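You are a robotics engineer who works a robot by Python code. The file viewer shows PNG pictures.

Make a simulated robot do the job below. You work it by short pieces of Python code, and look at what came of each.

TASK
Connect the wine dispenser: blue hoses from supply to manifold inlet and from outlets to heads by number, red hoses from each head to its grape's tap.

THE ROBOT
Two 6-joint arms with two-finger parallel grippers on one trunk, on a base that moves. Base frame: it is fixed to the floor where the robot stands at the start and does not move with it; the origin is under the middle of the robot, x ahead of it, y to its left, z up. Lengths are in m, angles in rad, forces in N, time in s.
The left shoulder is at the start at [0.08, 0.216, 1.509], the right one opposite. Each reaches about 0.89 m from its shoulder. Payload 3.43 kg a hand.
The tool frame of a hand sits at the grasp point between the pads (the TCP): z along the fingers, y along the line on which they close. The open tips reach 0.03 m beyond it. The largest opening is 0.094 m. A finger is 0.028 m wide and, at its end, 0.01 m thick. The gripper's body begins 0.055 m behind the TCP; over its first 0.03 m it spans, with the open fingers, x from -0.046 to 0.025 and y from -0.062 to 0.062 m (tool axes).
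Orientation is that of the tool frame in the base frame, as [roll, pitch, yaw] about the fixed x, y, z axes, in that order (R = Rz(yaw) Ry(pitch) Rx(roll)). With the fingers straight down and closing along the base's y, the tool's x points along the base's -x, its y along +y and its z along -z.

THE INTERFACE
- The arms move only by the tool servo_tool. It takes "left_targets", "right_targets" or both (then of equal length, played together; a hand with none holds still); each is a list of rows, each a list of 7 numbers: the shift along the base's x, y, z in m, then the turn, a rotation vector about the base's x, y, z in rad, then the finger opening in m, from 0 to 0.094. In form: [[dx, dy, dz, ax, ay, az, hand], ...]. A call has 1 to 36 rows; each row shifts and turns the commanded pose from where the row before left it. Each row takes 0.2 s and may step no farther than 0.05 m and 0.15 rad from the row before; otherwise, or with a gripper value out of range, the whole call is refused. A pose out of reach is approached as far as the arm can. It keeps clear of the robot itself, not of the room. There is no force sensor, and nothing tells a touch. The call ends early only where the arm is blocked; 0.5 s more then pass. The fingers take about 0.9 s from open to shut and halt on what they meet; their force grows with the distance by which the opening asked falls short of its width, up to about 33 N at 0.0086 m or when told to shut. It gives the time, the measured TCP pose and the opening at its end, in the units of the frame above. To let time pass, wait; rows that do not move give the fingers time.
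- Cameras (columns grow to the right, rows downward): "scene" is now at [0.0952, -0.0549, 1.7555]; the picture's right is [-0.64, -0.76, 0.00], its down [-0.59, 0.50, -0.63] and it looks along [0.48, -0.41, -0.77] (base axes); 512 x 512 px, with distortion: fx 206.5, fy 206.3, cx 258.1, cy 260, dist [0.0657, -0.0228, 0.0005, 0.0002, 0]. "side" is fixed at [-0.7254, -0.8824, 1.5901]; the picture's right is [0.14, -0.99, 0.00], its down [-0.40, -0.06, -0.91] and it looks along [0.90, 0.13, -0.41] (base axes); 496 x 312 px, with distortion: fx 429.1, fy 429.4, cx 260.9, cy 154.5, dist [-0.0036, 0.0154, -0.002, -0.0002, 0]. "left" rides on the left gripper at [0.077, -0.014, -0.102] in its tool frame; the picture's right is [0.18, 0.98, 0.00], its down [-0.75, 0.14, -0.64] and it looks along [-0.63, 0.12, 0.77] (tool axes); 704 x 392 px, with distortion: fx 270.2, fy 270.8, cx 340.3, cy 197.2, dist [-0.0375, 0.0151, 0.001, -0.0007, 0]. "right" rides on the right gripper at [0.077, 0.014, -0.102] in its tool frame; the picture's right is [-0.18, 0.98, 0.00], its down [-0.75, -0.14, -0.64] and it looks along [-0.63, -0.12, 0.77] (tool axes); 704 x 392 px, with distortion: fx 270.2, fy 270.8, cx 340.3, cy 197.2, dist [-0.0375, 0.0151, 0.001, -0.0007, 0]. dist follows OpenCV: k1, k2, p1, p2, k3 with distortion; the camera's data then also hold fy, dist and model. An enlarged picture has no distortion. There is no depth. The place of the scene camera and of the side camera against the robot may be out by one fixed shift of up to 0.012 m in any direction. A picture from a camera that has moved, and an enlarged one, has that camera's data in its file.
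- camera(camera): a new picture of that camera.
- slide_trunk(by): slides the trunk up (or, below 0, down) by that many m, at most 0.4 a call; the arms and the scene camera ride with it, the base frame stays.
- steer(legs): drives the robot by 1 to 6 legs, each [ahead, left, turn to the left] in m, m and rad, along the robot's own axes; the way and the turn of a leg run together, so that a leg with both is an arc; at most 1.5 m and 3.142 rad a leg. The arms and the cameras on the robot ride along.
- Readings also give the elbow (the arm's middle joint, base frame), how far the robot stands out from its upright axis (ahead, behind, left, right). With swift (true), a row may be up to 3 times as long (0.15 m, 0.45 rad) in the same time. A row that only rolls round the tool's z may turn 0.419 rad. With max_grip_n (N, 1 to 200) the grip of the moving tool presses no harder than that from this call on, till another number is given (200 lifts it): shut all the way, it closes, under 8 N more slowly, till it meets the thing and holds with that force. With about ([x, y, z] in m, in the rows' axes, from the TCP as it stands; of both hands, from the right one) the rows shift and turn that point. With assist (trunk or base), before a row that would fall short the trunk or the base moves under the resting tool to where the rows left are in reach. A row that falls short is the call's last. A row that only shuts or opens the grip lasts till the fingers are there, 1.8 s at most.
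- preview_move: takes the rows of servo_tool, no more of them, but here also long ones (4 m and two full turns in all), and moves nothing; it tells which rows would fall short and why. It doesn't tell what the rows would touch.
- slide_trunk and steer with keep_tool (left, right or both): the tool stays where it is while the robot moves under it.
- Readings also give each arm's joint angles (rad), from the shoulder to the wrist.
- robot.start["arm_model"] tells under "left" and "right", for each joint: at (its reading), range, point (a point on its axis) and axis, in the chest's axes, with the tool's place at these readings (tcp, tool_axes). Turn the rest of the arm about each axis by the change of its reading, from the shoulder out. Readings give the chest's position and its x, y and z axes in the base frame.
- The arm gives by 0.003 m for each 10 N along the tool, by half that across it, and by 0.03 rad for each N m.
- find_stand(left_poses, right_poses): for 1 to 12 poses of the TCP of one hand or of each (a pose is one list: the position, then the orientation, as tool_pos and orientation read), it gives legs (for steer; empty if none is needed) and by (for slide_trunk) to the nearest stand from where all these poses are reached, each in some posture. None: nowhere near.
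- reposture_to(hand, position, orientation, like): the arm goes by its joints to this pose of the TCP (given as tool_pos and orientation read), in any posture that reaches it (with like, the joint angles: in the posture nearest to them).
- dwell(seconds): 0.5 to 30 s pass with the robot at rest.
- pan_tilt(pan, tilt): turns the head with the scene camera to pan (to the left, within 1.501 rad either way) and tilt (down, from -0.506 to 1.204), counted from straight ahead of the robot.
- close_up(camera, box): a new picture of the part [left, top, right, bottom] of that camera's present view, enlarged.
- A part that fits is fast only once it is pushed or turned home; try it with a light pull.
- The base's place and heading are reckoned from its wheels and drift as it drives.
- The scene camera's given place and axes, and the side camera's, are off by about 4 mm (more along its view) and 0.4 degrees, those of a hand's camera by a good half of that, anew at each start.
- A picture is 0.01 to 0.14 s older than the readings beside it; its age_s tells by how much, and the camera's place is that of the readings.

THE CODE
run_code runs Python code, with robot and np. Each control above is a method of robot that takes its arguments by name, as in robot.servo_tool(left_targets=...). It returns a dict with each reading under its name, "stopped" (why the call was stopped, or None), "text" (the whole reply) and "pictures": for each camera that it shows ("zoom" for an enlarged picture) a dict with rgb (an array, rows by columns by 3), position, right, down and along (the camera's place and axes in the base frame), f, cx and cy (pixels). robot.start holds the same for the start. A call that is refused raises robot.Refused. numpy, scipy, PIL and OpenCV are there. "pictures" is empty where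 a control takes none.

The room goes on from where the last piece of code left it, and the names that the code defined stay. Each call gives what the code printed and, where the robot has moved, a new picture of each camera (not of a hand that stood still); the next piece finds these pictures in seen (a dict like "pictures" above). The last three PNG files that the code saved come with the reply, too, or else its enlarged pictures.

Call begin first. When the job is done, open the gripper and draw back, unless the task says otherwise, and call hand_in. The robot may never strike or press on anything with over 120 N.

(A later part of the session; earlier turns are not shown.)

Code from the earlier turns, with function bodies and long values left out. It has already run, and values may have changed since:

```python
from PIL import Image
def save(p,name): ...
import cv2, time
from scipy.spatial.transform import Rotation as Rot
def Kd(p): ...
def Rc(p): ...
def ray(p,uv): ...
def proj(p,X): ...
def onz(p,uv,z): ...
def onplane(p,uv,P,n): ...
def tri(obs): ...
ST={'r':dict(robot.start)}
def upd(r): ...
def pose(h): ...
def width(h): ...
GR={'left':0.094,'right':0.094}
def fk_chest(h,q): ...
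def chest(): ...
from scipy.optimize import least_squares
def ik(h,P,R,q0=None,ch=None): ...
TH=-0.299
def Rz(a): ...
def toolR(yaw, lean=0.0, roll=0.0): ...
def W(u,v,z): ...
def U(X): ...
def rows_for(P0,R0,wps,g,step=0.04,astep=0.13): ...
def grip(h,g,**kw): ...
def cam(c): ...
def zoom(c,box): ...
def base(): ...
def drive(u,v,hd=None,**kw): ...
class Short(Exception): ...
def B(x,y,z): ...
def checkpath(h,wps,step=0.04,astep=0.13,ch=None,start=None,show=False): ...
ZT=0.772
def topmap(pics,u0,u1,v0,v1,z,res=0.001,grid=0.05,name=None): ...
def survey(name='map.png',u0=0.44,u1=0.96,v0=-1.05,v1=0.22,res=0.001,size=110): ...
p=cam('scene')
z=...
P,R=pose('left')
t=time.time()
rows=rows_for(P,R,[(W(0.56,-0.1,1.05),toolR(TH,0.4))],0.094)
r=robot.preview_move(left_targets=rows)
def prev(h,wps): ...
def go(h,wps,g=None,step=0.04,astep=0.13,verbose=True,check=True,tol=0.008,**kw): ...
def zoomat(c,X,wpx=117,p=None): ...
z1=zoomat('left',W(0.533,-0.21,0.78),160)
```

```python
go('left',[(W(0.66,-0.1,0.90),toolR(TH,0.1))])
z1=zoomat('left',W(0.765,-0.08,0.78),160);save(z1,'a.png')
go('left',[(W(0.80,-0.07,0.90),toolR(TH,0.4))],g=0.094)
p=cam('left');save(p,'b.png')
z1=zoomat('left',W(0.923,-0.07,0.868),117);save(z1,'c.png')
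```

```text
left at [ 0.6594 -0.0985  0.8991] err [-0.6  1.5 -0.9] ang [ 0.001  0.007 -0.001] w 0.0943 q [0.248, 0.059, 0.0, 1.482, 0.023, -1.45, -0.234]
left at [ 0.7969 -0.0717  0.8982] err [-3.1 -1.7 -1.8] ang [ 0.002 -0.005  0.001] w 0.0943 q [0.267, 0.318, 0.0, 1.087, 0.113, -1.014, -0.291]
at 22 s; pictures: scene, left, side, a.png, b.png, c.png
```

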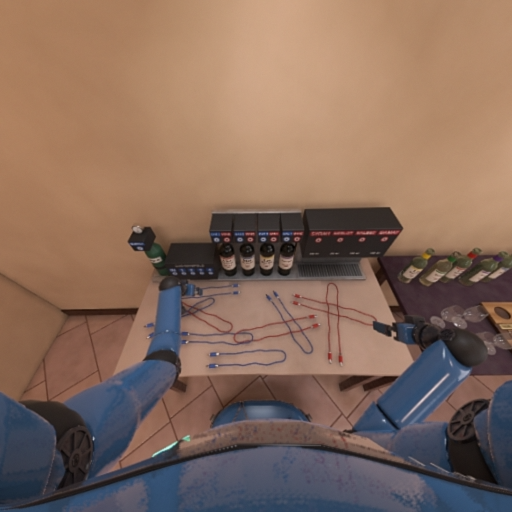

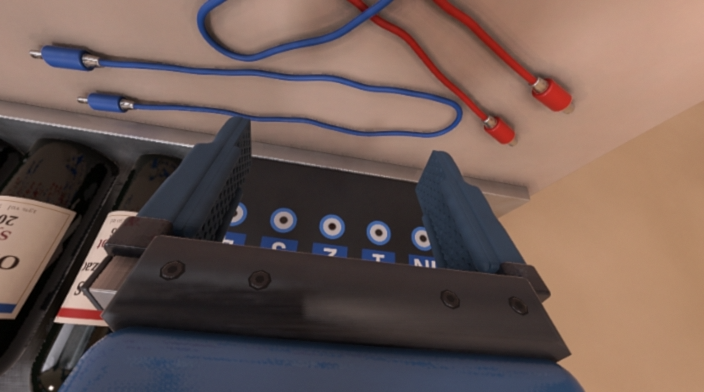

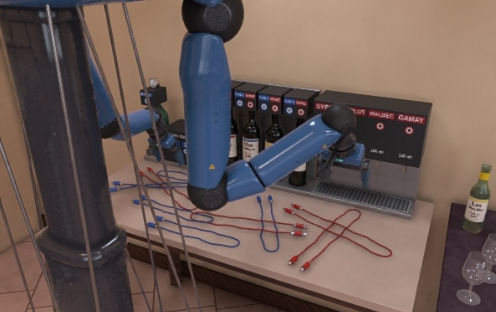

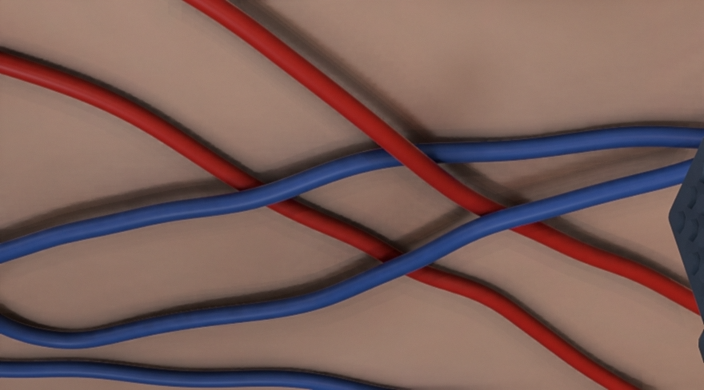

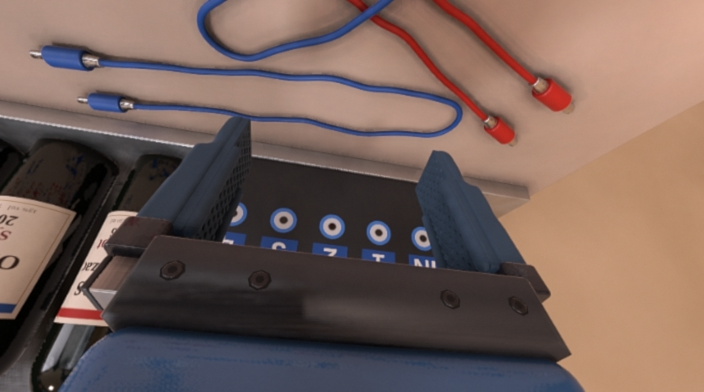

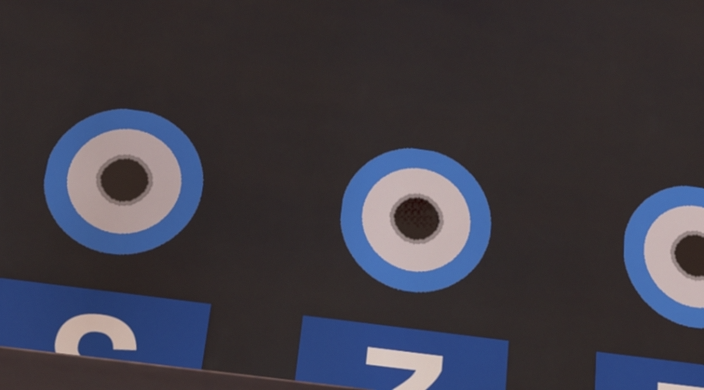

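```python
def fproj(p,X):
    K,d=Kd(p);Xc=(X-p['position'])@Rc(p)
    x=Xc[...,0]/Xc[...,2];y=Xc[...,1]/Xc[...,2];r2=x*x+y*y
    k=1+d[0]*r2+d[1]*r2*r2
    xd=x*k+2*d[2]*x*y+d[3]*(r2+2*x*x);yd=y*k+d[2]*(r2+2*y*y)+2*d[3]*x*y
    return np.stack([K[0,0]*xd+K[0,2],K[1,1]*yd+K[1,2]],-1)
def patch(p,X,e1,e2,h1,h2,res):
    a=np.arange(-round(h1/res),round(h1/res)+1)*res;b=np.arange(-round(h2/res),round(h2/res)+1)*res
    A,Bm=np.meshgrid(a,b);G=X+A[...,None]*e1+Bm[...,None]*e2
    uv=fproj(p,G).astype(np.float32)
    return cv2.remap(p['rgb'],uv[...,0],uv[...,1],cv2.INTER_LINEAR,borderValue=(0,0,0))
from scipy.ndimage import map_coordinates, gaussian_filter, gaussian_filter1d
def colmap(im,col):
    f=im.astype(float)
    return f[...,2]-f[...,0] if col=='b' else f[...,0]-0.5*(f[...,1]+f[...,2])
RO=0.012
def fitcirc(pts):
    w=np.ones(len(pts),bool)
    best=None;rng=np.random.default_rng(0)
    def ls(q):
        A=np.c_[2*q,np.ones(len(q))];s=np.linalg.lstsq(A,(q**2).sum(1),rcond=None)[0];return s[:2],np.sqrt(max(s[2]+s[:2]@s[:2],0))
    for i in range(150):
        c,r=ls(pts[rng.choice(len(pts),3,replace=False)]);m=np.abs(np.linalg.norm(pts-c,axis=1)-r)<2.5
        if best is None or m.sum()>best.sum():best=m
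    for i in range(3):
        c,r=ls(pts[best]);best=np.abs(np.linalg.norm(pts-c,axis=1)-r)<2.5
    return c,r,best
def ring(p,X,col,th=None,half=0.028,dbg=False):
    th=TH if th is None else th
    e1=Rz(th)@np.array([0,-1.,0]);e2=np.array([0,0,-1.]);res=1e-4
    im=patch(p,X,e1,e2,half,half,res);c=gaussian_filter(colmap(im,col),1.5);n=im.shape[0]//2
    yy,xx=np.mgrid[-140:141:4,-140:141:4];rr=np.hypot(xx,yy)
    T=((rr>88)&(rr<116)).astype(np.float32)
    m=cv2.matchTemplate(np.clip(c,0,None)[::4,::4].astype(np.float32),T-T.mean(),cv2.TM_CCORR)
    iy,ix=np.unravel_index(m.argmax(),m.shape);cc=np.array([ix*4+140.,iy*4+140.])
    for it in range(2):
        ang=np.linspace(0,2*np.pi,120,endpoint=False);rs=np.arange(95,150,.5);pts=[]
        prof=map_coordinates(c,[cc[1]+np.sin(ang)[:,None]*rs,cc[0]+np.cos(ang)[:,None]*rs],order=1)
        g=-gaussian_filter1d(prof,4,axis=1,order=1);j=g.argmax(1);gm=g.max(1);ok=(gm>0.45*np.percentile(gm,80))&(j>0)&(j<len(rs)-1)
        pts=cc+np.c_[np.cos(ang),np.sin(ang)]*rs[j][:,None];pts=pts[ok]
        if len(pts)<20: return None
        cc,r,inl=fitcirc(pts)
    Y=X+(cc[0]-n)*res*e1+(cc[1]-n)*res*e2
    out=dict(X=Y,r=r*res,n=int(inl.sum()),o=np.array(p['position']),R=Rc(p))
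    if dbg:
        cv2.circle(im,(int(cc[0]),int(cc[1])),int(r),(0,255,0),1);cv2.drawMarker(im,(int(cc[0]),int(cc[1])),(0,255,0));out['im']=im
    return out
SK={'IN':W(0.923,0.024,0.868),'m1':W(0.923,-0.022,0.868),'m2':W(0.923,-0.068,0.868),'m3':W(0.923,-0.114,0.868),'m4':W(0.923,-0.160,0.868)}
ims=[]
for k in('m1','m2','m3'):
    z=zoomat('left',SK[k],117,p);o=ring(z,SK[k],'b',dbg=True);print(k,U(o['X']),o['r'],o['n']);ims.append(o['im'])
Image.fromarray(np.hstack(ims)).save('a.png')
P,R=pose('left');print(R.T@(p['position']-P),R.T@Rc(p))
```

```text
m1 [ 0.923  -0.0142  0.8702] 0.011859618985131517 120
m2 [ 0.923  -0.0594  0.8701] 0.011876705144912032 120
m3 [ 0.923  -0.1047  0.8699] 0.011905863417678882 120
[ 0.077  -0.0133 -0.1012] [[ 0.1833 -0.7535 -0.6314]
 [ 0.983   0.1428  0.1151]
 [ 0.0034 -0.6418  0.7669]]
at 22 s; pictures: a.png
```

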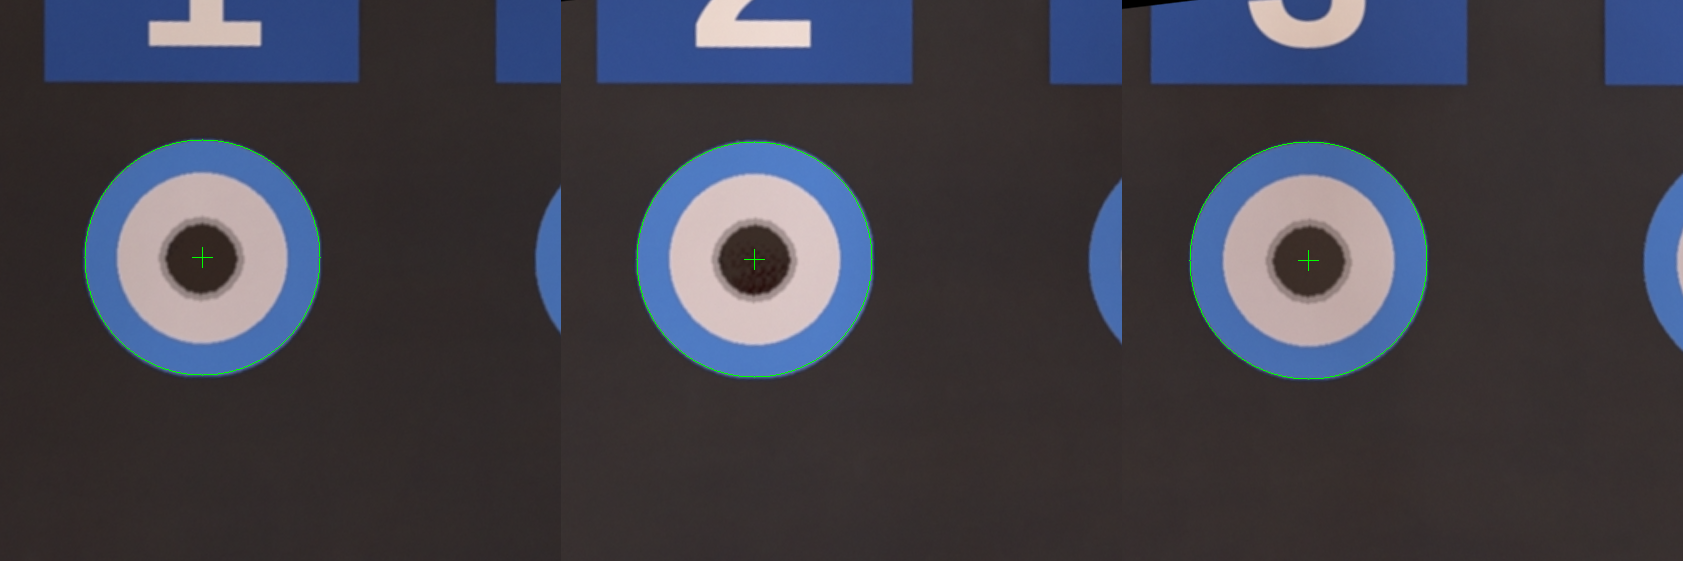

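```python
GP=np.array([[x,y,z] for x in(-0.014,0.014) for y in(-0.06,0.06) for z in(0.03,)]+[[x,y,-0.055] for x in(-0.046,0.025) for y in(-0.062,0.062)]+[[x,y,z] for x in(-0.05,0.10) for y in(-0.05,0.05) for z in(-0.085,-0.13)])
def clear(P,R):
    G=(P+GP@R.T)@Rz(TH); return 0.923-G[:,0].max(),G[:,2].min()-ZT
def visible(h,p,X,open_=True):
    P,R=pose(h);c=R.T@(p['position']-P);x=R.T@(X-P)
    uv=fproj(p,X)
    if not(20<uv[0]<684 and 20<uv[1]<372): return False
    for t in np.linspace(0,1,120):
        q=c+(x-c)*t;m=0.013*t+0.003
        w=width(h)/2
        if -0.014-m<q[0]<0.014+m and w-m<abs(q[1])<w+0.016+m and -0.06<q[2]<0.03+m: return False
        if -0.046-m<q[0]<0.019+m and abs(q[1])<0.066+m and -0.2<q[2]<-0.055+m and t>0.05: return False
    return True
CAL={'left':[],'right':[]}
def collect(h,names,col):
    p=cam(h);obs={}
    for k in names:
        if visible(h,p,SK[k]):
            z=zoomat(h,SK[k],117,p);o=ring(z,SK[k],col[k] if isinstance(col,dict) else col,half=0.022)
            if o and o['n']>90: obs[k]=o
    P,R=pose(h)
    CAL[h].append(dict(P=P,R=R,q=list(ST['r'][h+'_joint angles']),ch=chest(),cp=np.array(p['position']),cR=Rc(p),obs=obs))
    print({k:(U(o['o']+(o['X']-o['o'])*RO/o['r']).round(4).tolist(),o['n']) for k,o in obs.items()})
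for k in SK: SK[k]=SK[k]+W(0,0.009,0)
man=['IN','m1','m2','m3','m4']
for yaw,lean,roll,t in[(0,.4,0,(-.02,0,.11)),(.45,.5,0,(-.02,0,.11)),(-.45,.5,0,(-.02,0,.11)),(0,.8,0,(0.0,0,.10)),(0,.6,.45,(-.01,0,.10)),(0,.6,-.45,(-.01,0,.10)),(0,.26,0,(-.05,0,.05)),(.3,.3,-.3,(-.06,0,.08)),(-.3,.3,.3,(-.06,0,.08)),(0,.7,0,(.03,0,.16)),(0,.26,0,(-.05,0.01,.05))]:
    R=toolR(TH+yaw,lean,roll);P=SK['m2']-R@np.array(t)
    cl=clear(P,R)
    if cl[0]<0.02 or cl[1]<0.04: print('skip',cl);continue
    try: go('left',[(P,R)],verbose=False)
    except Short as e: print('short',e);continue
    collect('left',man,'b')
```

```text
{'m1': ([0.9247, -0.0143, 0.8691], 120), 'm2': ([0.9242, -0.06, 0.8693], 120)}
skip (np.float64(0.013179154965304751), np.float64(0.1499061366386869))
skip (np.float64(0.013179154965304862), np.float64(0.1499061366386869))
{'m1': ([0.9233, -0.0138, 0.8679], 120), 'm2': ([0.9228, -0.0596, 0.868], 120)}
{'IN': ([0.9253, 0.03, 0.8677], 120), 'm1': ([0.9249, -0.0159, 0.8677], 120), 'm2': ([0.9243, -0.0618, 0.8679], 120)}
{'m1': ([0.9246, -0.0126, 0.8681], 120), 'm2': ([0.9241, -0.0582, 0.8682], 120), 'm3': ([0.9235, -0.1038, 0.8683], 120), 'm4': ([0.9231, -0.1494, 0.8683], 120)}
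{'m2': ([0.9268, -0.0585, 0.8694], 120)}
{'m1': ([0.9246, -0.013, 0.8703], 120), 'm2': ([0.9243, -0.0587, 0.8703], 120)}
{'m1': ([0.9257, -0.0147, 0.8701], 120), 'm2': ([0.9253, -0.0605, 0.87], 120), 'm3': ([0.9249, -0.1062, 0.87], 120)}
{'IN': ([0.9256, 0.0319, 0.8689], 120), 'm1': ([0.925, -0.0139, 0.8691], 120), 'm2': ([0.9245, -0.0597, 0.8693], 120), 'm3': ([0.9239, -0.1053, 0.8696], 120), 'm4': ([0.9236, -0.151, 0.8696], 120)}
{'m2': ([0.9255, -0.0591, 0.869], 120), 'm3': ([0.9252, -0.1049, 0.8689], 120)}
at 35 s; pictures: scene, left, side, 092_zoom.png, 096_zoom.png, 097_zoom.png
```

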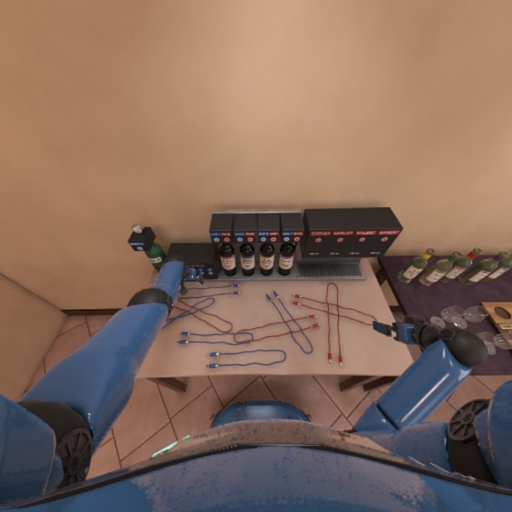

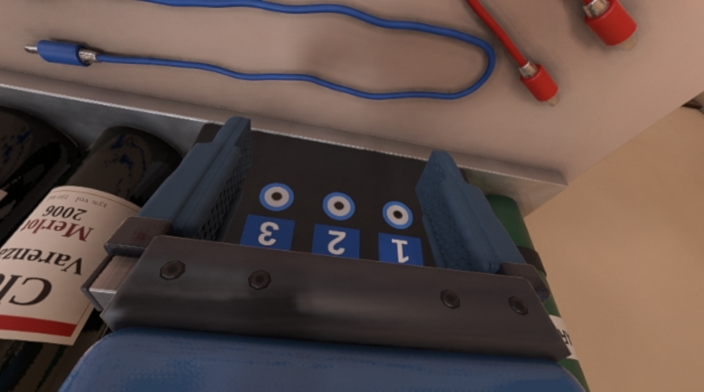

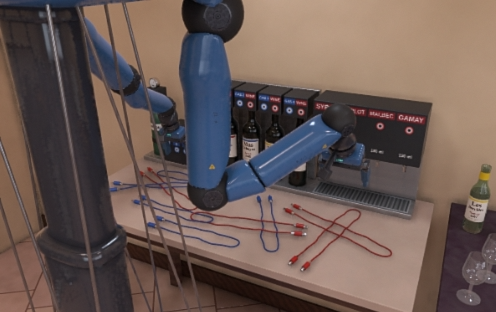

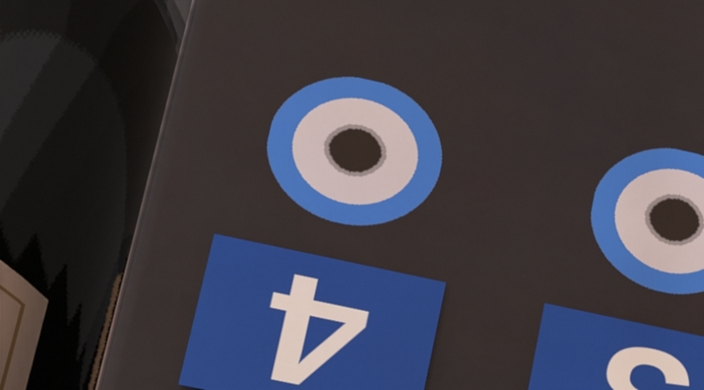

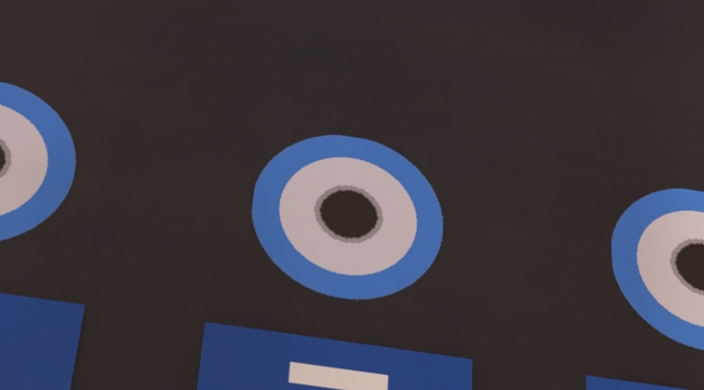

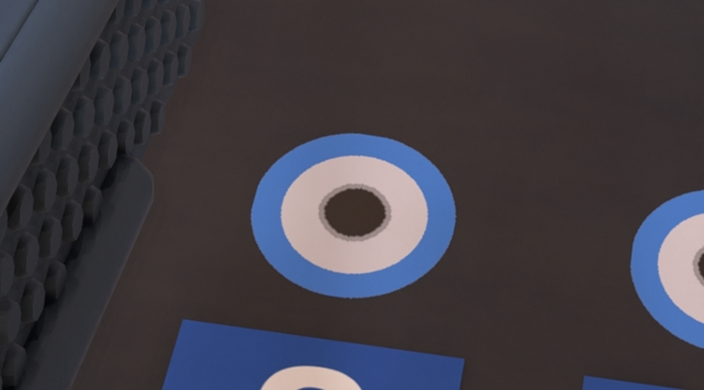

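```python
def fitcal(h,src='cam',show=True,fixr=False):
    D=CAL[h];names=sorted({k for d in D for k in d['obs']})
    mt=np.mean([d['R'].T@(d['cp']-d['P']) for d in D],0);mR=Rot.from_matrix([d['R'].T@d['cR'] for d in D]).mean().as_matrix()
    def cp(d):
        if src=='cam': return d['cp'],d['cR']
        if src=='tool': P,R=d['P'],d['R']
        if src=='fk':
            p,r,_=fk_chest(h,d['q']);c,Rch=d['ch'];P,R=c+Rch@p,Rch@r
        return P+R@mt,R@mR
    def f(x):
        dR=Rot.from_rotvec(x[3:6]).as_matrix();out=[]
        for d in D:
            c,R=cp(d)
            for k,o in d['obs'].items():
                xc=o['R'].T@(o['X']-o['o'])*RO*(1+x[6])/o['r']
                out.append(c+R@(dR@xc+x[:3])-x[7+3*names.index(k):10+3*names.index(k)])
        return np.r_[np.ravel(out),x[:3]*0.3,x[3:6]*0.15,x[6]*(10 if fixr else 0.05)]
    x0=np.r_[np.zeros(7),np.ravel([SK[k] for k in names])]
    s=least_squares(f,x0);res=s.fun[:-7].reshape(-1,3)
    if show: print(src,'t(cam axes) mm',s.x[:3]*1000,'rot',s.x[3:6],'scale',s.x[6].round(4),'rms mm',res.std(0)*1000)
    return s.x,names,mt,mR
for s_ in('cam','tool','fk'): x,names,mt,mR=fitcal('left',s_)
print(mt,mR)
for d in CAL['left']: print((d['R'].T@(d['cp']-d['P'])-mt)*1000,Rot.from_matrix(d['R'].T@d['cR']@mR.T).as_rotvec())
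```

```text
cam t(cam axes) mm [-0.6078 -1.9109  3.2081] rot [0.0045 0.0003 0.0033] scale 0.008 rms mm [0.542  0.2597 0.4576]
tool t(cam axes) mm [ 0.6396 -1.5523  2.2915] rot [ 0.0004 -0.0004 -0.0034] scale 0.0034 rms mm [0.4733 0.2155 0.3383]
fk t(cam axes) mm [-1.0138 -0.3864  6.2287] rot [0.0037 0.0005 0.0042] scale 0.0194 rms mm [0.6153 0.438  0.9657]
[ 0.0776 -0.0143 -0.1018] [[ 0.1836 -0.7536 -0.6311]
 [ 0.983   0.1411  0.1175]
 [ 0.0005 -0.642   0.7667]]
[ 0.2583 -0.3303 -0.3937] [ 0.0002 -0.0006  0.    ]
[ 1.1191  0.2017 -0.4837] [0.0018 0.001  0.0006]
[-0.3311 -1.2278  0.1809] [ 0.0005 -0.0005  0.0005]
[ 0.1969 -0.7856  0.6464] [-0.0041 -0.0001 -0.0019]
[0.1355 1.0109 0.6367] [-0.0032  0.0005 -0.0001]
[-0.3599 -0.1747 -0.5397] [-0.0009  0.0015 -0.0033]
[-0.5286  0.0824 -1.0155] [ 0.0005 -0.0007  0.0015]
[-0.2139  0.3442  0.1391] [ 0.0042 -0.0004  0.0009]
[-0.2764  0.8792  0.8294] [ 0.0009 -0.0005  0.0017]
at 35 s; pictures: none, as the robot has not moved
```

```python
go('left',[(W(0.70,0.0,0.98),toolR(TH,0.4)),(W(0.6,0.12,1.05),toolR(TH,0.5))])
p=cam('scene')
guess={'sup':(0.935,0.125,1.06,'b'),'Syrah':(0.915,-0.655,1.105,'r'),'Merlot':(0.915,-0.747,1.105,'r'),'Malbec':(0.913,-0.838,1.105,'r'),'Gamay':(0.912,-0.93,1.105,'r')}
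for i in range(4):
    guess['g%d'%(i+1)]=(0.922,-0.22-0.1*i,1.111,'b');guess['w%d'%(i+1)]=(0.922,-0.264-0.1*i,1.111,'r')
for k in man: guess[k]=tuple(U(SK[k]))+('b',)
COL={k:g[3] for k,g in guess.items()}
for k,g in guess.items():
    z=zoomat('scene',W(*g[:3]),85,p);o=ring(z,W(*g[:3]),g[3],half=0.03)
    if o: print(k,U(o['X']),round(o['r'],5),o['n']); 
    if k not in man: SK[k]=o['X']
for ub in(0.19,0.22,0.25):
  for h,k in(('left','sup'),('left','IN'),('left','g3'),('right','Gamay'),('right','g2'),('right','w1')):
    s=''
    for zc in(1.509,1.43,1.35,1.27):
        R=toolR(-0.31,0.26);P=SK[k]-W(0.014,0,0)-R@np.array([0,0,0.025])
        q,e=ik(h,P,R,[0,0.5,0,1,0,-1.5,0],ch=(W(ub,-0.4,zc),Rz(-0.313)))
        s+=('  el %.2f wr %.2f'%(q[3],q[5]) if e<1e-3 else '        -        ')
    print(ub,h,k,s)
```

```text
left at [0.5997 0.1193 1.0503] err [-0.3 -0.7  0.3] ang [-0.003 -0.002 -0.007] w 0.0943 q [0.948, 0.089, 0.0, 1.848, 0.401, -1.621, -0.853]
sup [0.935  0.1157 1.0516] 0.01233 83
Syrah [ 0.915  -0.6656  1.1153] 0.01211 107
Merlot [ 0.915  -0.7567  1.115 ] 0.01209 102
Malbec [ 0.913  -0.8465  1.117 ] 0.01205 90
Gamay [ 0.912  -0.9366  1.118 ] 0.01207 89
g1 [ 0.922  -0.2332  1.1171] 0.01211 111
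w1 [ 0.922  -0.2769  1.117 ] 0.0121 113
g2 [ 0.922  -0.3324  1.1169] 0.01212 108
w2 [ 0.922  -0.3761  1.1168] 0.01211 104
g3 [ 0.922  -0.4318  1.1167] 0.01216 113
w3 [ 0.922  -0.4756  1.1166] 0.01213 103
g4 [ 0.922  -0.5314  1.1166] 0.01215 98
w4 [ 0.922  -0.5756  1.1161] 0.01216 107
IN [0.923  0.0186 0.8697] 0.01212 54
m1 [ 0.923  -0.0272  0.8702] 0.01211 66
m2 [ 0.923  -0.0726  0.8694] 0.01221 61
m3 [ 0.923  -0.1182  0.8694] 0.01229 68
m4 [ 0.923  -0.1634  0.8688] 0.0126 61
0.19 left sup         -          el 0.43 wr -1.34  el 0.67 wr -1.58  el 0.73 wr -1.73
0.19 left IN         -                -          el 0.63 wr -1.26  el 0.92 wr -1.53
0.19 left g3   el 0.86 wr -1.52  el 1.00 wr -1.72  el 1.05 wr -1.87  el 1.02 wr -1.98
0.19 right Gamay   el 0.51 wr -1.36  el 0.74 wr -1.60  el 0.80 wr -1.75  el 0.76 wr -1.85
0.19 right g2   el 0.63 wr -1.42  el 0.81 wr -1.63  el 0.87 wr -1.78  el 0.84 wr -1.89
0.19 right w1         -          el 0.43 wr -1.44  el 0.56 wr -1.63  el 0.49 wr -1.71
0.22 left sup   el 0.49 wr -1.25  el 0.81 wr -1.53  el 0.94 wr -1.72  el 0.98 wr -1.87
0.22 left IN         -          el 0.42 wr -1.04  el 0.91 wr -1.40  el 1.12 wr -1.63
0.22 left g3   el 1.07 wr -1.63  el 1.19 wr -1.81  el 1.23 wr -1.97        -        
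0.22 right Gamay   el 0.84 wr -1.53  el 0.98 wr -1.72  el 1.03 wr -1.87  el 1.00 wr -1.98
0.22 right g2   el 0.91 wr -1.56  el 1.04 wr -1.75  el 1.08 wr -1.90        -        
0.22 right w1   el 0.62 wr -1.42  el 0.81 wr -1.64  el 0.87 wr -1.79  el 0.83 wr -1.90
0.25 left sup   el 0.82 wr -1.42  el 1.03 wr -1.64  el 1.13 wr -1.82  el 1.16 wr -1.97
0.25 left IN         -          el 0.79 wr -1.21  el 1.10 wr -1.49  el 1.28 wr -1.71
0.25 left g3   el 1.24 wr -1.71  el 1.34 wr -1.89        -                -        
0.25 right Gamay   el 1.04 wr -1.63  el 1.16 wr -1.82  el 1.20 wr -1.97        -        
0.25 right g2   el 1.10 wr -1.65  el 1.21 wr -1.84  el 1.25 wr -1.99        -        
0.25 right w1   el 0.89 wr -1.56  el 1.02 wr -1.75  el 1.07 wr -1.90        -
at 38 s; pictures: scene, left, side, 117_zoom.png, 118_zoom.png, 119_zoom.png
```

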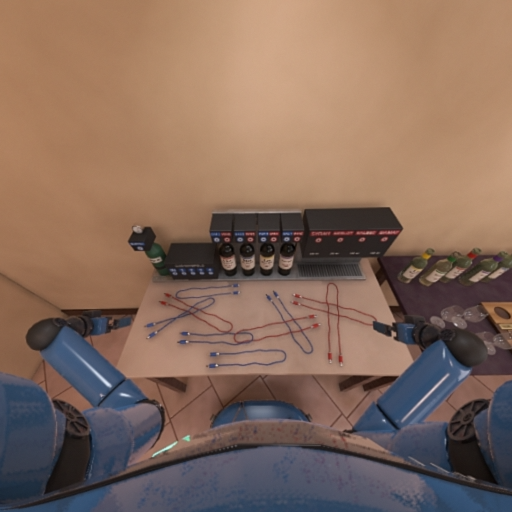

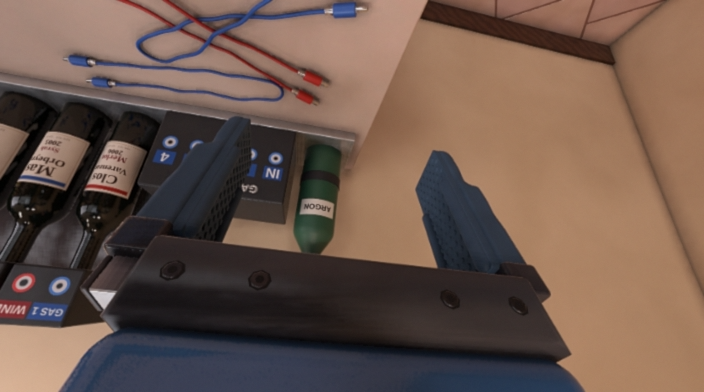

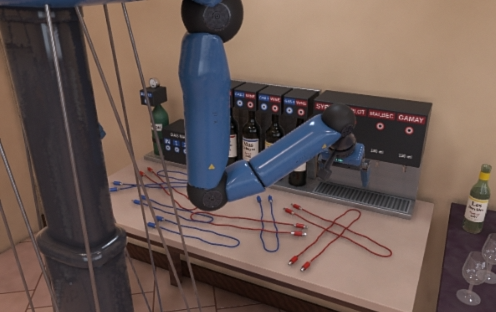

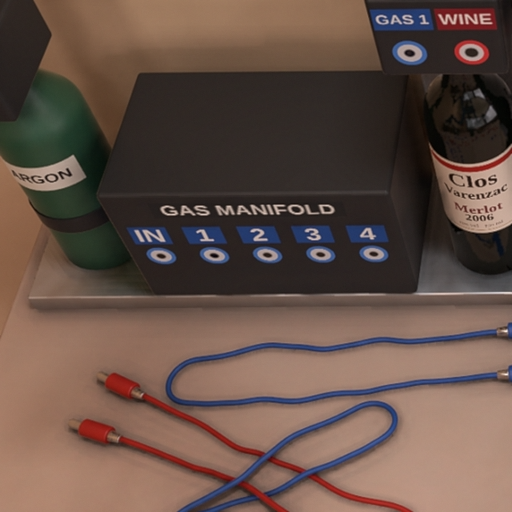

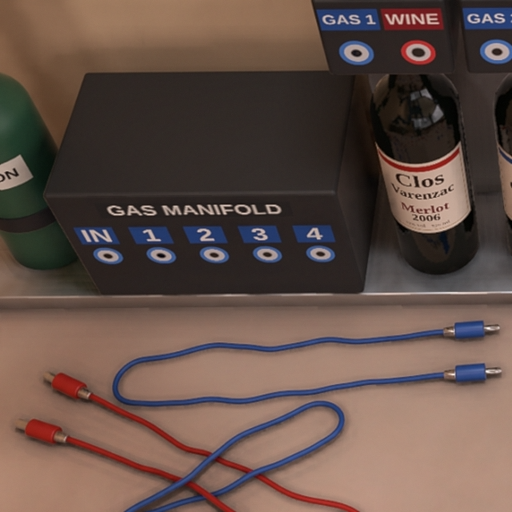

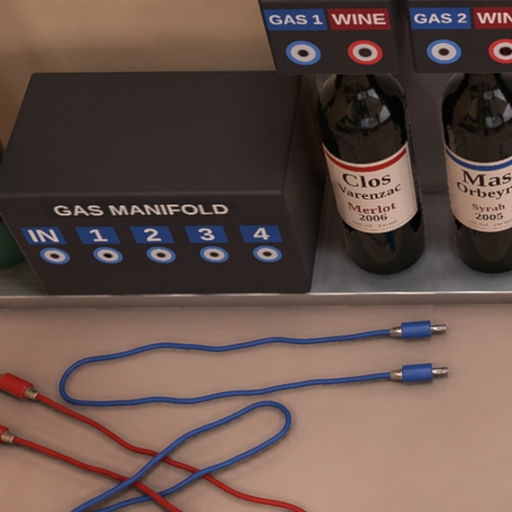

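```python
upd(robot.steer(legs=[[0.032,0,0]]));upd(robot.slide_trunk(by=-0.11))
TH=-0.310
print(U(base()[0]),base()[1],ST['r']['chest position'],U(pose('left')[0]),U(pose('right')[0]))
for k in SK:
    if k not in man: SK[k]=SK[k]+W(0,0.008,-0.003)
GP=np.array([[x,y,z] for x in(-0.014,0.014) for y in(-0.06,0.06) for z in(0.03,)]+[[x,y,-0.055] for x in(-0.046,0.025) for y in(-0.062,0.062)]+[[x,y,z] for x in(-0.05,0.10) for y in(-0.05,0.05) for z in(-0.085,-0.13)])
print({k:U(SK[k]) for k in SK})
go('right',[(W(0.72,-0.72,1.06),toolR(TH,0.6))])
hs=['g3','w3','g4','w4','Syrah','Merlot']
for yaw,lean,roll,t in[(0,.5,0,(-.02,0,.11)),(.45,.6,0,(-.02,0,.135)),(-.45,.6,0,(-.02,0,.135)),(0,.9,0,(0.0,0,.10)),(0,.7,.5,(-.01,0,.10)),(0,.7,-.5,(-.01,0,.10)),(0,.26,0,(-.055,0,.05)),(.3,.4,-.3,(-.06,0,.08)),(-.3,.4,.3,(-.06,0,.08)),(0,.8,0,(.03,0,.16)),(0,1.0,.9,(0,0,.11)),(0,1.0,-.9,(0,0,.11)),(0,.3,0,(-.055,-0.01,.05))]:
    R=toolR(TH+yaw,lean,roll);P=0.5*(SK['g4']+SK['w4'])-R@np.array(t)
    cl=clear(P,R)
    if cl[0]<0.02 or cl[1]<0.04: print('skip',cl);continue
    try: go('right',[(P,R)],verbose=False)
    except Short as e: print('short',str(e)[:150]);continue
    collect('right',hs,COL)
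for s_ in('cam','tool'): x,names,mt,mR=fitcal('right',s_)
```

```text
[ 0.2278 -0.3946  0.    ] -0.316 [0.0953, -0.447, 1.3985] [0.63   0.1242 0.9412] [ 0.5849 -0.82    0.9918]
{'IN': array([0.9226, 0.0432, 0.868 ]), 'm1': array([ 0.9231, -0.0028,  0.868 ]), 'm2': array([ 0.9236, -0.0488,  0.868 ]), 'm3': array([ 0.9241, -0.0948,  0.868 ]), 'm4': array([ 0.9246, -0.1408,  0.868 ]), 'sup': array([0.9337, 0.1339, 1.0486]), 'Syrah': array([ 0.9223, -0.6475,  1.1123]), 'Merlot': array([ 0.9233, -0.7386,  1.112 ]), 'Malbec': array([ 0.9223, -0.8284,  1.114 ]), 'Gamay': array([ 0.9222, -0.9186,  1.115 ]), 'g1': array([ 0.9245, -0.2151,  1.1141]), 'w1': array([ 0.925 , -0.2587,  1.114 ]), 'g2': array([ 0.9256, -0.3143,  1.1139]), 'w2': array([ 0.9261, -0.358 ,  1.1138]), 'g3': array([ 0.9267, -0.4137,  1.1137]), 'w3': array([ 0.9272, -0.4575,  1.1136]), 'g4': array([ 0.9278, -0.5132,  1.1136]), 'w4': array([ 0.9283, -0.5574,  1.1131])}
right at [ 0.7172 -0.7208  1.0592] err [-2.8 -0.8 -0.8] ang [0.    0.003 0.002] w 0.0941 q [0.34, 0.063, 0.0, 2.262, 0.195, -1.752, -0.257]
short right hand would fall short: row 1 (row 1: joint 5 at its end (1 is at the shoulder); short by 0.057 m and 0.035 rad; the last pose is in reach with t
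short right hand would fall short: row 1 (row 1: joint 5 at its end (1 is at the shoulder); short by 0.038 m and 0.07 rad; the last pose is in reach with th
short right hand would fall short: row 1 (row 1: joint 5 at its end (1 is at the shoulder); short by 0.054 m and 0.087 rad; the last pose is in reach with t
{'g3': ([0.9284, -0.4134, 1.1135], 120), 'g4': ([0.9282, -0.5131, 1.1134], 120), 'w4': ([0.9279, -0.5569, 1.1135], 120), 'Syrah': ([0.9277, -0.6495, 1.1055], 120), 'Merlot': ([0.9274, -0.7409, 1.1054], 120)}
{'g3': ([0.9285, -0.4127, 1.1142], 120), 'w3': ([0.9281, -0.4567, 1.1143], 120), 'g4': ([0.9281, -0.5124, 1.1142], 120), 'w4': ([0.9279, -0.5562, 1.1143], 120)}
{'g4': ([0.929, -0.5122, 1.1136], 120), 'w4': ([0.9288, -0.556, 1.1136], 120), 'Syrah': ([0.9287, -0.6486, 1.1057], 120), 'Merlot': ([0.9286, -0.7402, 1.1057], 120)}
short right hand would fall short: row 1 (row 1: joint 5 at its end (1 is at the shoulder); short by 0.015 m and 0.262 rad; the last pose is in reach with t
{'g4': ([0.9282, -0.5107, 1.1148], 120), 'w4': ([0.9281, -0.5545, 1.1146], 120), 'Merlot': ([0.9277, -0.7386, 1.1063], 120)}
short right hand would fall short: row 1 (row 1: joint 5 at its end (1 is at the shoulder); short by 0.018 m and 0.768 rad; another posture of the arm reach
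{'w3': ([0.9277, -0.4563, 1.1143], 120), 'g4': ([0.9277, -0.5121, 1.1141], 120), 'w4': ([0.9276, -0.5561, 1.114], 120), 'Syrah': ([0.9273, -0.6487, 1.1059], 120), 'Merlot': ([0.927, -0.7403, 1.1058], 120)}
{'g4': ([0.9289, -0.5126, 1.1135], 120), 'w4': ([0.9286, -0.5564, 1.1134], 120)}
{'g4': ([0.928, -0.5118, 1.1135], 120), 'w4': ([0.9277, -0.5556, 1.1135], 120)}
short right hand would fall short: row 2 (row 2: joint 5 at its end (1 is at the shoulder); short by 0.005 m and 0.14 rad; the last pose is in reach with th
cam t(cam axes) mm [ 0.0119 -0.505   1.3549] rot [ 0.0012 -0.0016  0.0039] scale -0.0018 rms mm [0.3966 0.5901 0.2715]
tool t(cam axes) mm [ 0.4899  0.5156 -0.4795] rot [ 0.0034 -0.0015 -0.0027] scale 0.007 rms mm [0.3538 0.3874 0.4602]
at 57 s; pictures: scene, right, left, side, 170_zoom.png, 174_zoom.png, 175_zoom.png
```

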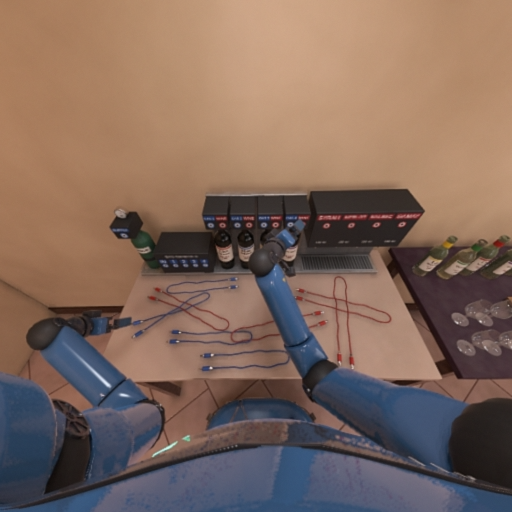

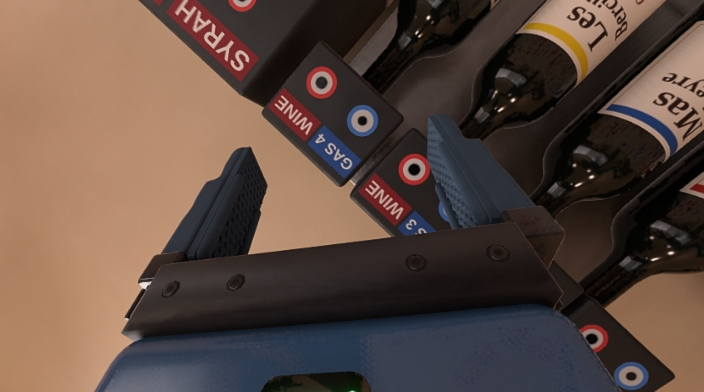

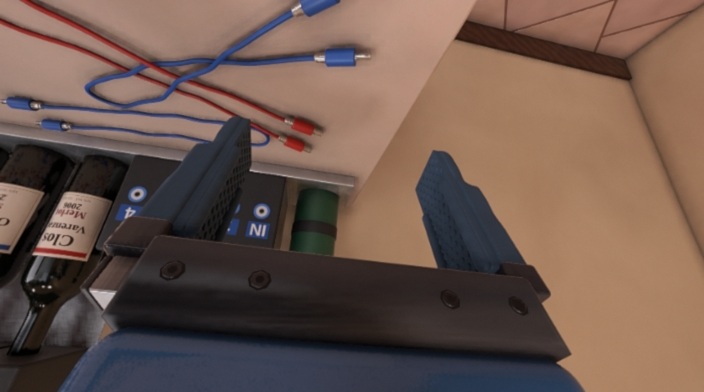

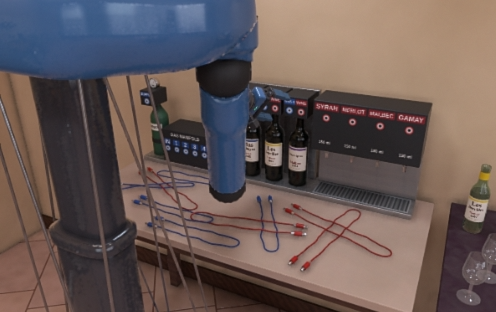

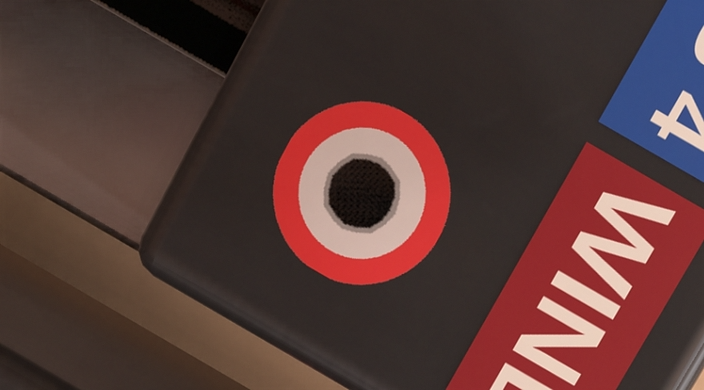

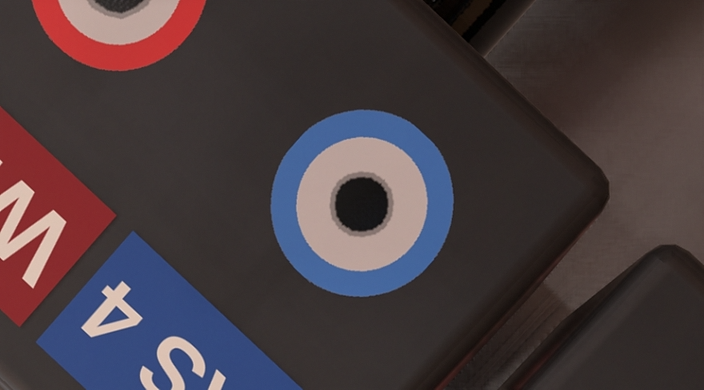

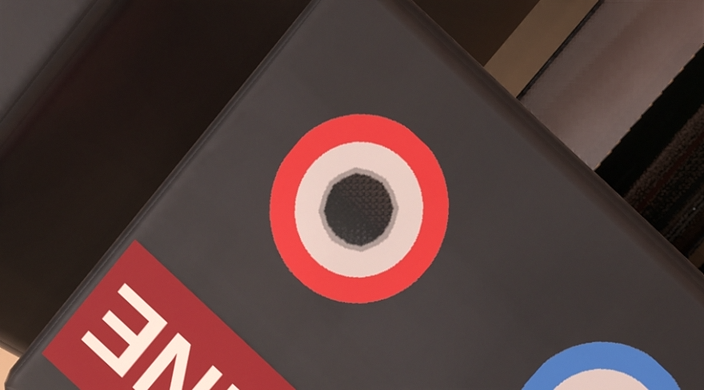

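```python
TH=-0.313
upd(robot.slide_trunk(by=0.11))
go('right',[(W(0.74,-0.6,1.15),toolR(TH,0.9)),(W(0.70,-0.62,1.0),toolR(TH,0.4)),(W(0.70,-0.76,0.90),toolR(TH,0.0))])
z1=zoomat('right',W(0.76,-0.77,0.775),200)
go('right',[(W(0.62,-0.56,0.90),toolR(TH,0.0))])
z2=zoomat('right',W(0.68,-0.56,0.775),200)
go('right',[(W(0.60,-0.35,0.90),toolR(TH,0.0))])
z3=zoomat('right',W(0.625,-0.32,0.775),200)
for z,n in((z1,'a'),(z2,'b'),(z3,'c')): Image.fromarray(z['rgb'][::-1,::-1]).save(n+'.png')
```

```text
right at [ 0.6993 -0.7582  0.8993] err [-0.7  1.8 -0.7] ang [-0.008 -0.001  0.007] w 0.0941 q [0.354, 0.183, 0.0, 1.337, -0.005, -1.515, -0.363]
right at [ 0.6191 -0.5605  0.9005] err [-0.9 -0.5  0.5] ang [-0.001 -0.002 -0.003] w 0.0941 q [-0.166, -0.105, 0.0, 1.674, -0.002, -1.566, 0.166]
right at [ 0.6032 -0.3512  0.899 ] err [ 3.2 -1.2 -1. ] ang [-0.003 -0.001 -0.003] w 0.0941 q [-0.728, 0.115, 0.0, 1.424, -0.003, -1.538, 0.728]
at 66 s; pictures: scene, right, left, side, a.png, b.png, c.png
```

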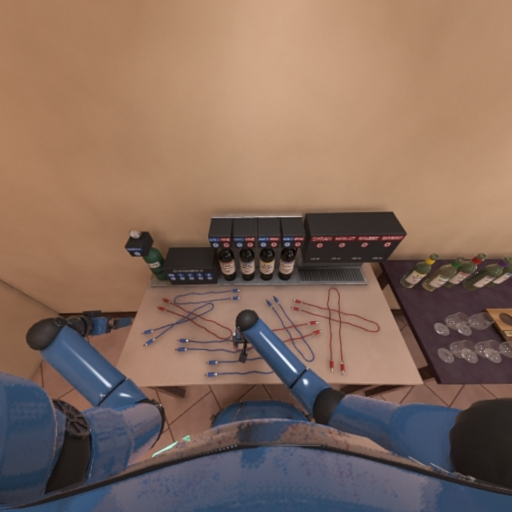

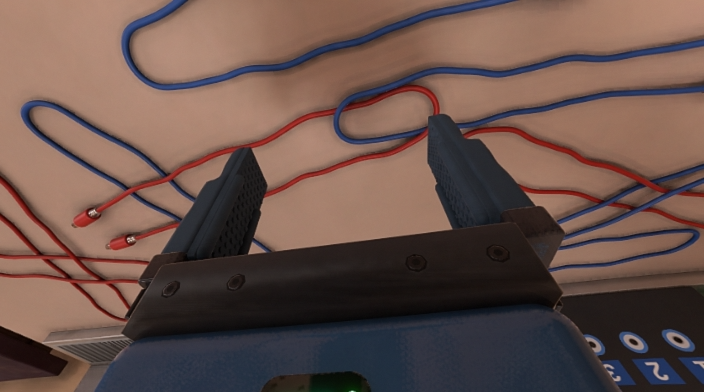

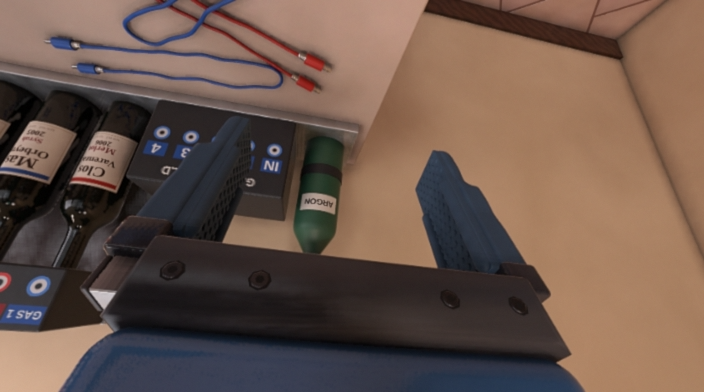

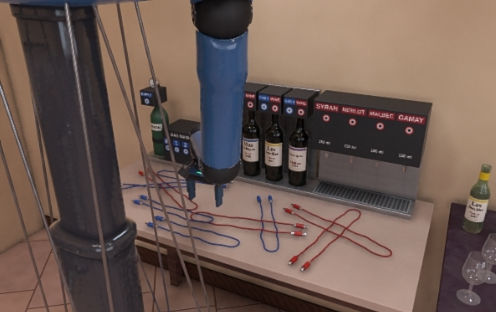

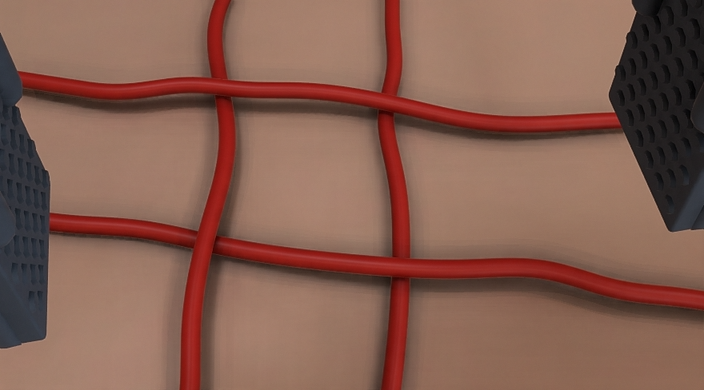

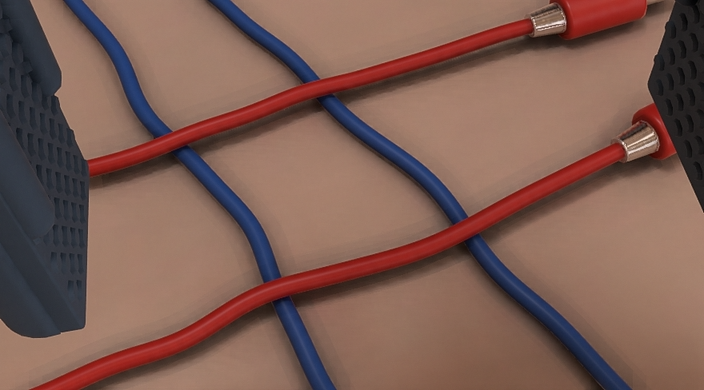

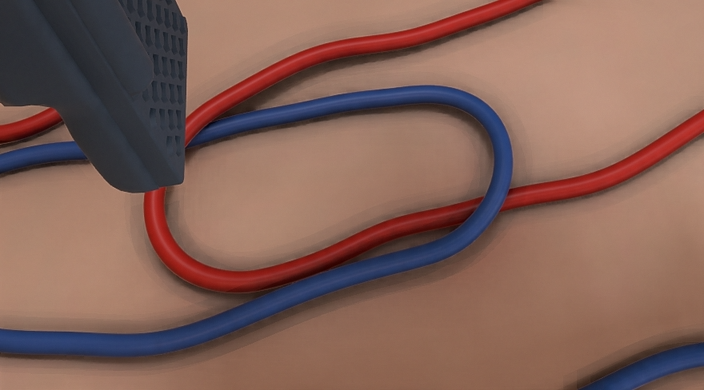

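```python
HE={}
for h in('left','right'):
    x,names,mt,mR=fitcal(h,'cam',show=False);x2=fitcal(h,'tool',show=False)[0]
    HE[h]=dict(mt=mt,mR=mR,t=(x[:3]+x2[:3])/2,r=(x[3:6]+x2[3:6])/2)
print(HE)
def tpose(h,p):
    # best tool pose: mean of the tool reading and the one implied by the camera's place
    P,R=pose(h);e=HE[h];R2=Rc(p)@e['mR'].T
    Rm=Rot.from_matrix([R,R2]).mean().as_matrix()
    return 0.5*(P+np.array(p['position'])-Rm@e['mt']),Rm
def fix(h,p,tp=None):
    if 'fixed' in p: return p
    P,R=tp if tp is not None else tpose(h,p);e=HE[h]
    Rn=R@e['mR'];c=P+R@e['mt']+Rn@e['t'];Rn=Rn@Rot.from_rotvec(e['r']).as_matrix()
    q=dict(p);q.update(position=c,right=Rn[:,0],down=Rn[:,1],along=Rn[:,2],fixed=True,tp=(P,R));return q
def hcam(h): return fix(h,cam(h))
def hzoom(h,X,wpx=130,p=None):
    p=p or hcam(h);return fix(h,zoomat(h,X,wpx,p),p['tp'])
def rays(p,uv):
    K,d=Kd(p);n=cv2.undistortPoints(np.array(uv,float).reshape(-1,1,2),K,d)[:,0]
    v=np.c_[n,np.ones(len(n))]@Rc(p).T;return v/np.linalg.norm(v,axis=1)[:,None]
def satmap(im,col):
    f=cv2.GaussianBlur(im.astype(np.float32),(0,0),1.0)
    if col=='b': return (f[...,2]-f[...,0])/(f.sum(2)+30)
    return (f[...,0]-f[...,1])/(f.sum(2)+30)
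THR={'b':0.09,'r':0.25}
def blob(p,X,col,thr=None):
    s=satmap(p['rgb'],col);m=(s>(thr or THR[col])).astype(np.uint8)
    d=np.linalg.norm(X-p['position']);px=p['f']/d*0.001
    k=int(px*7.5)|1
    core=cv2.morphologyEx(cv2.morphologyEx(m,cv2.MORPH_CLOSE,np.ones((3,3),np.uint8)),cv2.MORPH_OPEN,cv2.getStructuringElement(cv2.MORPH_ELLIPSE,(k,k)))
    n,lab,st,cen=cv2.connectedComponentsWithStats(core)
    if n<2: return None
    uv=fproj(p,X);i=1+np.argmin(np.linalg.norm(cen[1:]-uv,axis=1))
    k2=int(px*3)|1
    mm=m&cv2.dilate((lab==i).astype(np.uint8),cv2.getStructuringElement(cv2.MORPH_ELLIPSE,(k2,k2)))
    cs,_=cv2.findContours(mm,cv2.RETR_EXTERNAL,cv2.CHAIN_APPROX_NONE);c=max(cs,key=len)[:,0].astype(float)
    H,Wd=m.shape;c=c[(c[:,0]>1)&(c[:,1]>1)&(c[:,0]<Wd-2)&(c[:,1]<H-2)]
    c=c[::max(1,len(c)//150)];dv=c-cen[i];c=c+0.5*dv/np.linalg.norm(dv,axis=1)[:,None]
    return c,cen[i]
PD=dict(r=0.008,L=0.026,e=0.001)
def axv(yaw,pitch=0.): return np.array([np.cos(yaw)*np.cos(pitch),np.sin(yaw)*np.cos(pitch),np.sin(pitch)])
def silres(o,V,C,a,r=None,L=None,e=None):
    r=r or PD['r'];L=L or PD['L'];e=e or PD['e']
    t0=V@(C-o);ts=np.linspace(-0.018,0.018,145)
    Q=(o-C)+V[:,None,:]*(t0[:,None]+ts)[...,None]
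    h=Q@a;rad=np.sqrt(np.maximum((Q*Q).sum(-1)-h*h,1e-14))
    dx=rad-(r-e);dy=np.abs(h)-(L/2-e)
    return (np.minimum(np.maximum(dx,dy),0)+np.hypot(np.maximum(dx,0),np.maximum(dy,0))-e).min(1)
def drawplug(p,C,a,pts=None,tip=0.0135,rt=0.0035):
    im=p['rgb'].copy();b1=np.cross(a,[0,0,1.]);b1/=np.linalg.norm(b1);b2=np.cross(a,b1);t=np.linspace(0,2*np.pi,60)[:,None]
    for s,r in((-PD['L']/2,PD['r']),(PD['L']/2,PD['r']),(PD['L']/2+tip,rt)):
        uv=fproj(p,C+s*a+r*(np.cos(t)*b1+np.sin(t)*b2));cv2.polylines(im,[np.round(uv*8).astype(np.int32)],True,(0,255,0),1,cv2.LINE_AA,3)
    if pts is not None:
        for q in pts: cv2.circle(im,(int(round(q[0])),int(round(q[1]))),1,(255,255,0),-1)
    return im
def fitplug(p,X,yaw,col,z=None,thr=None):
    c,cen=blob(p,X,col,thr);V=rays(p,c);o=p['position'];X0=onz(p,cen,X[2])
    def f(x):
        C=np.array([x[0],x[1],x[2] if z is None else z]);return np.r_[silres(o,V,C,axv(x[3]))*1000,(x[2]-X0[2])*(0 if z is None else 1)]
    s=least_squares(f,np.r_[X0,yaw],loss='soft_l1',f_scale=0.3,x_scale=[.001,.001,.001,.05])
    s=least_squares(f,s.x,loss='cauchy',f_scale=0.15,x_scale=[.001,.001,.001,.05])
    C=np.array([s.x[0],s.x[1],s.x[2] if z is None else z])
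    return dict(C=C,yaw=s.x[3],med=np.median(np.abs(s.fun)),pts=c,p=p)
go('right',[(W(0.62,-0.6,0.95),toolR(TH,0.2)),(W(0.62,-0.8,1.0),toolR(TH,0.4))],verbose=False)
go('left',[(W(0.62,0.0,0.95),toolR(TH,0.2)),(W(0.57,-0.19,0.86),toolR(TH,0.0))])
X=W(0.557,-0.195,0.78)
z=hzoom('left',X,150);o=fitplug(z,X,TH+np.pi/2,'b');print(U(o['C']),o['yaw']-TH,o['med'])
Image.fromarray(drawplug(z,o['C'],axv(o['yaw']),o['pts'])).save('a.png')
```

```text
{'left': {'mt': array([ 0.0776, -0.0143, -0.1018]), 'mR': array([[ 0.1836, -0.7536, -0.6311],
       [ 0.983 ,  0.1411,  0.1175],
       [ 0.0005, -0.642 ,  0.7667]]), 't': array([ 0.    , -0.0017,  0.0027]), 'r': array([ 0.0025, -0.0001, -0.0001])}, 'right': {'mt': array([ 0.0768,  0.0148, -0.1022]), 'mR': array([[-0.1839, -0.754 , -0.6306],
       [ 0.983 , -0.1407, -0.1184],
       [ 0.0006, -0.6416,  0.767 ]]), 't': array([0.0003, 0.    , 0.0004]), 'r': array([ 0.0023, -0.0016,  0.0006])}}
left at [ 0.5723 -0.1904  0.8585] err [ 2.3 -0.4 -1.5] ang [-0.004  0.003 -0.002] w 0.0943 q [-0.024, -0.229, 0.0, 1.655, 0.003, -1.429, 0.026]
[ 0.5556 -0.1908  0.7876] 1.6202473212243196 0.08380291968421769
at 73 s; pictures: scene, right, left, side, a.png
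```

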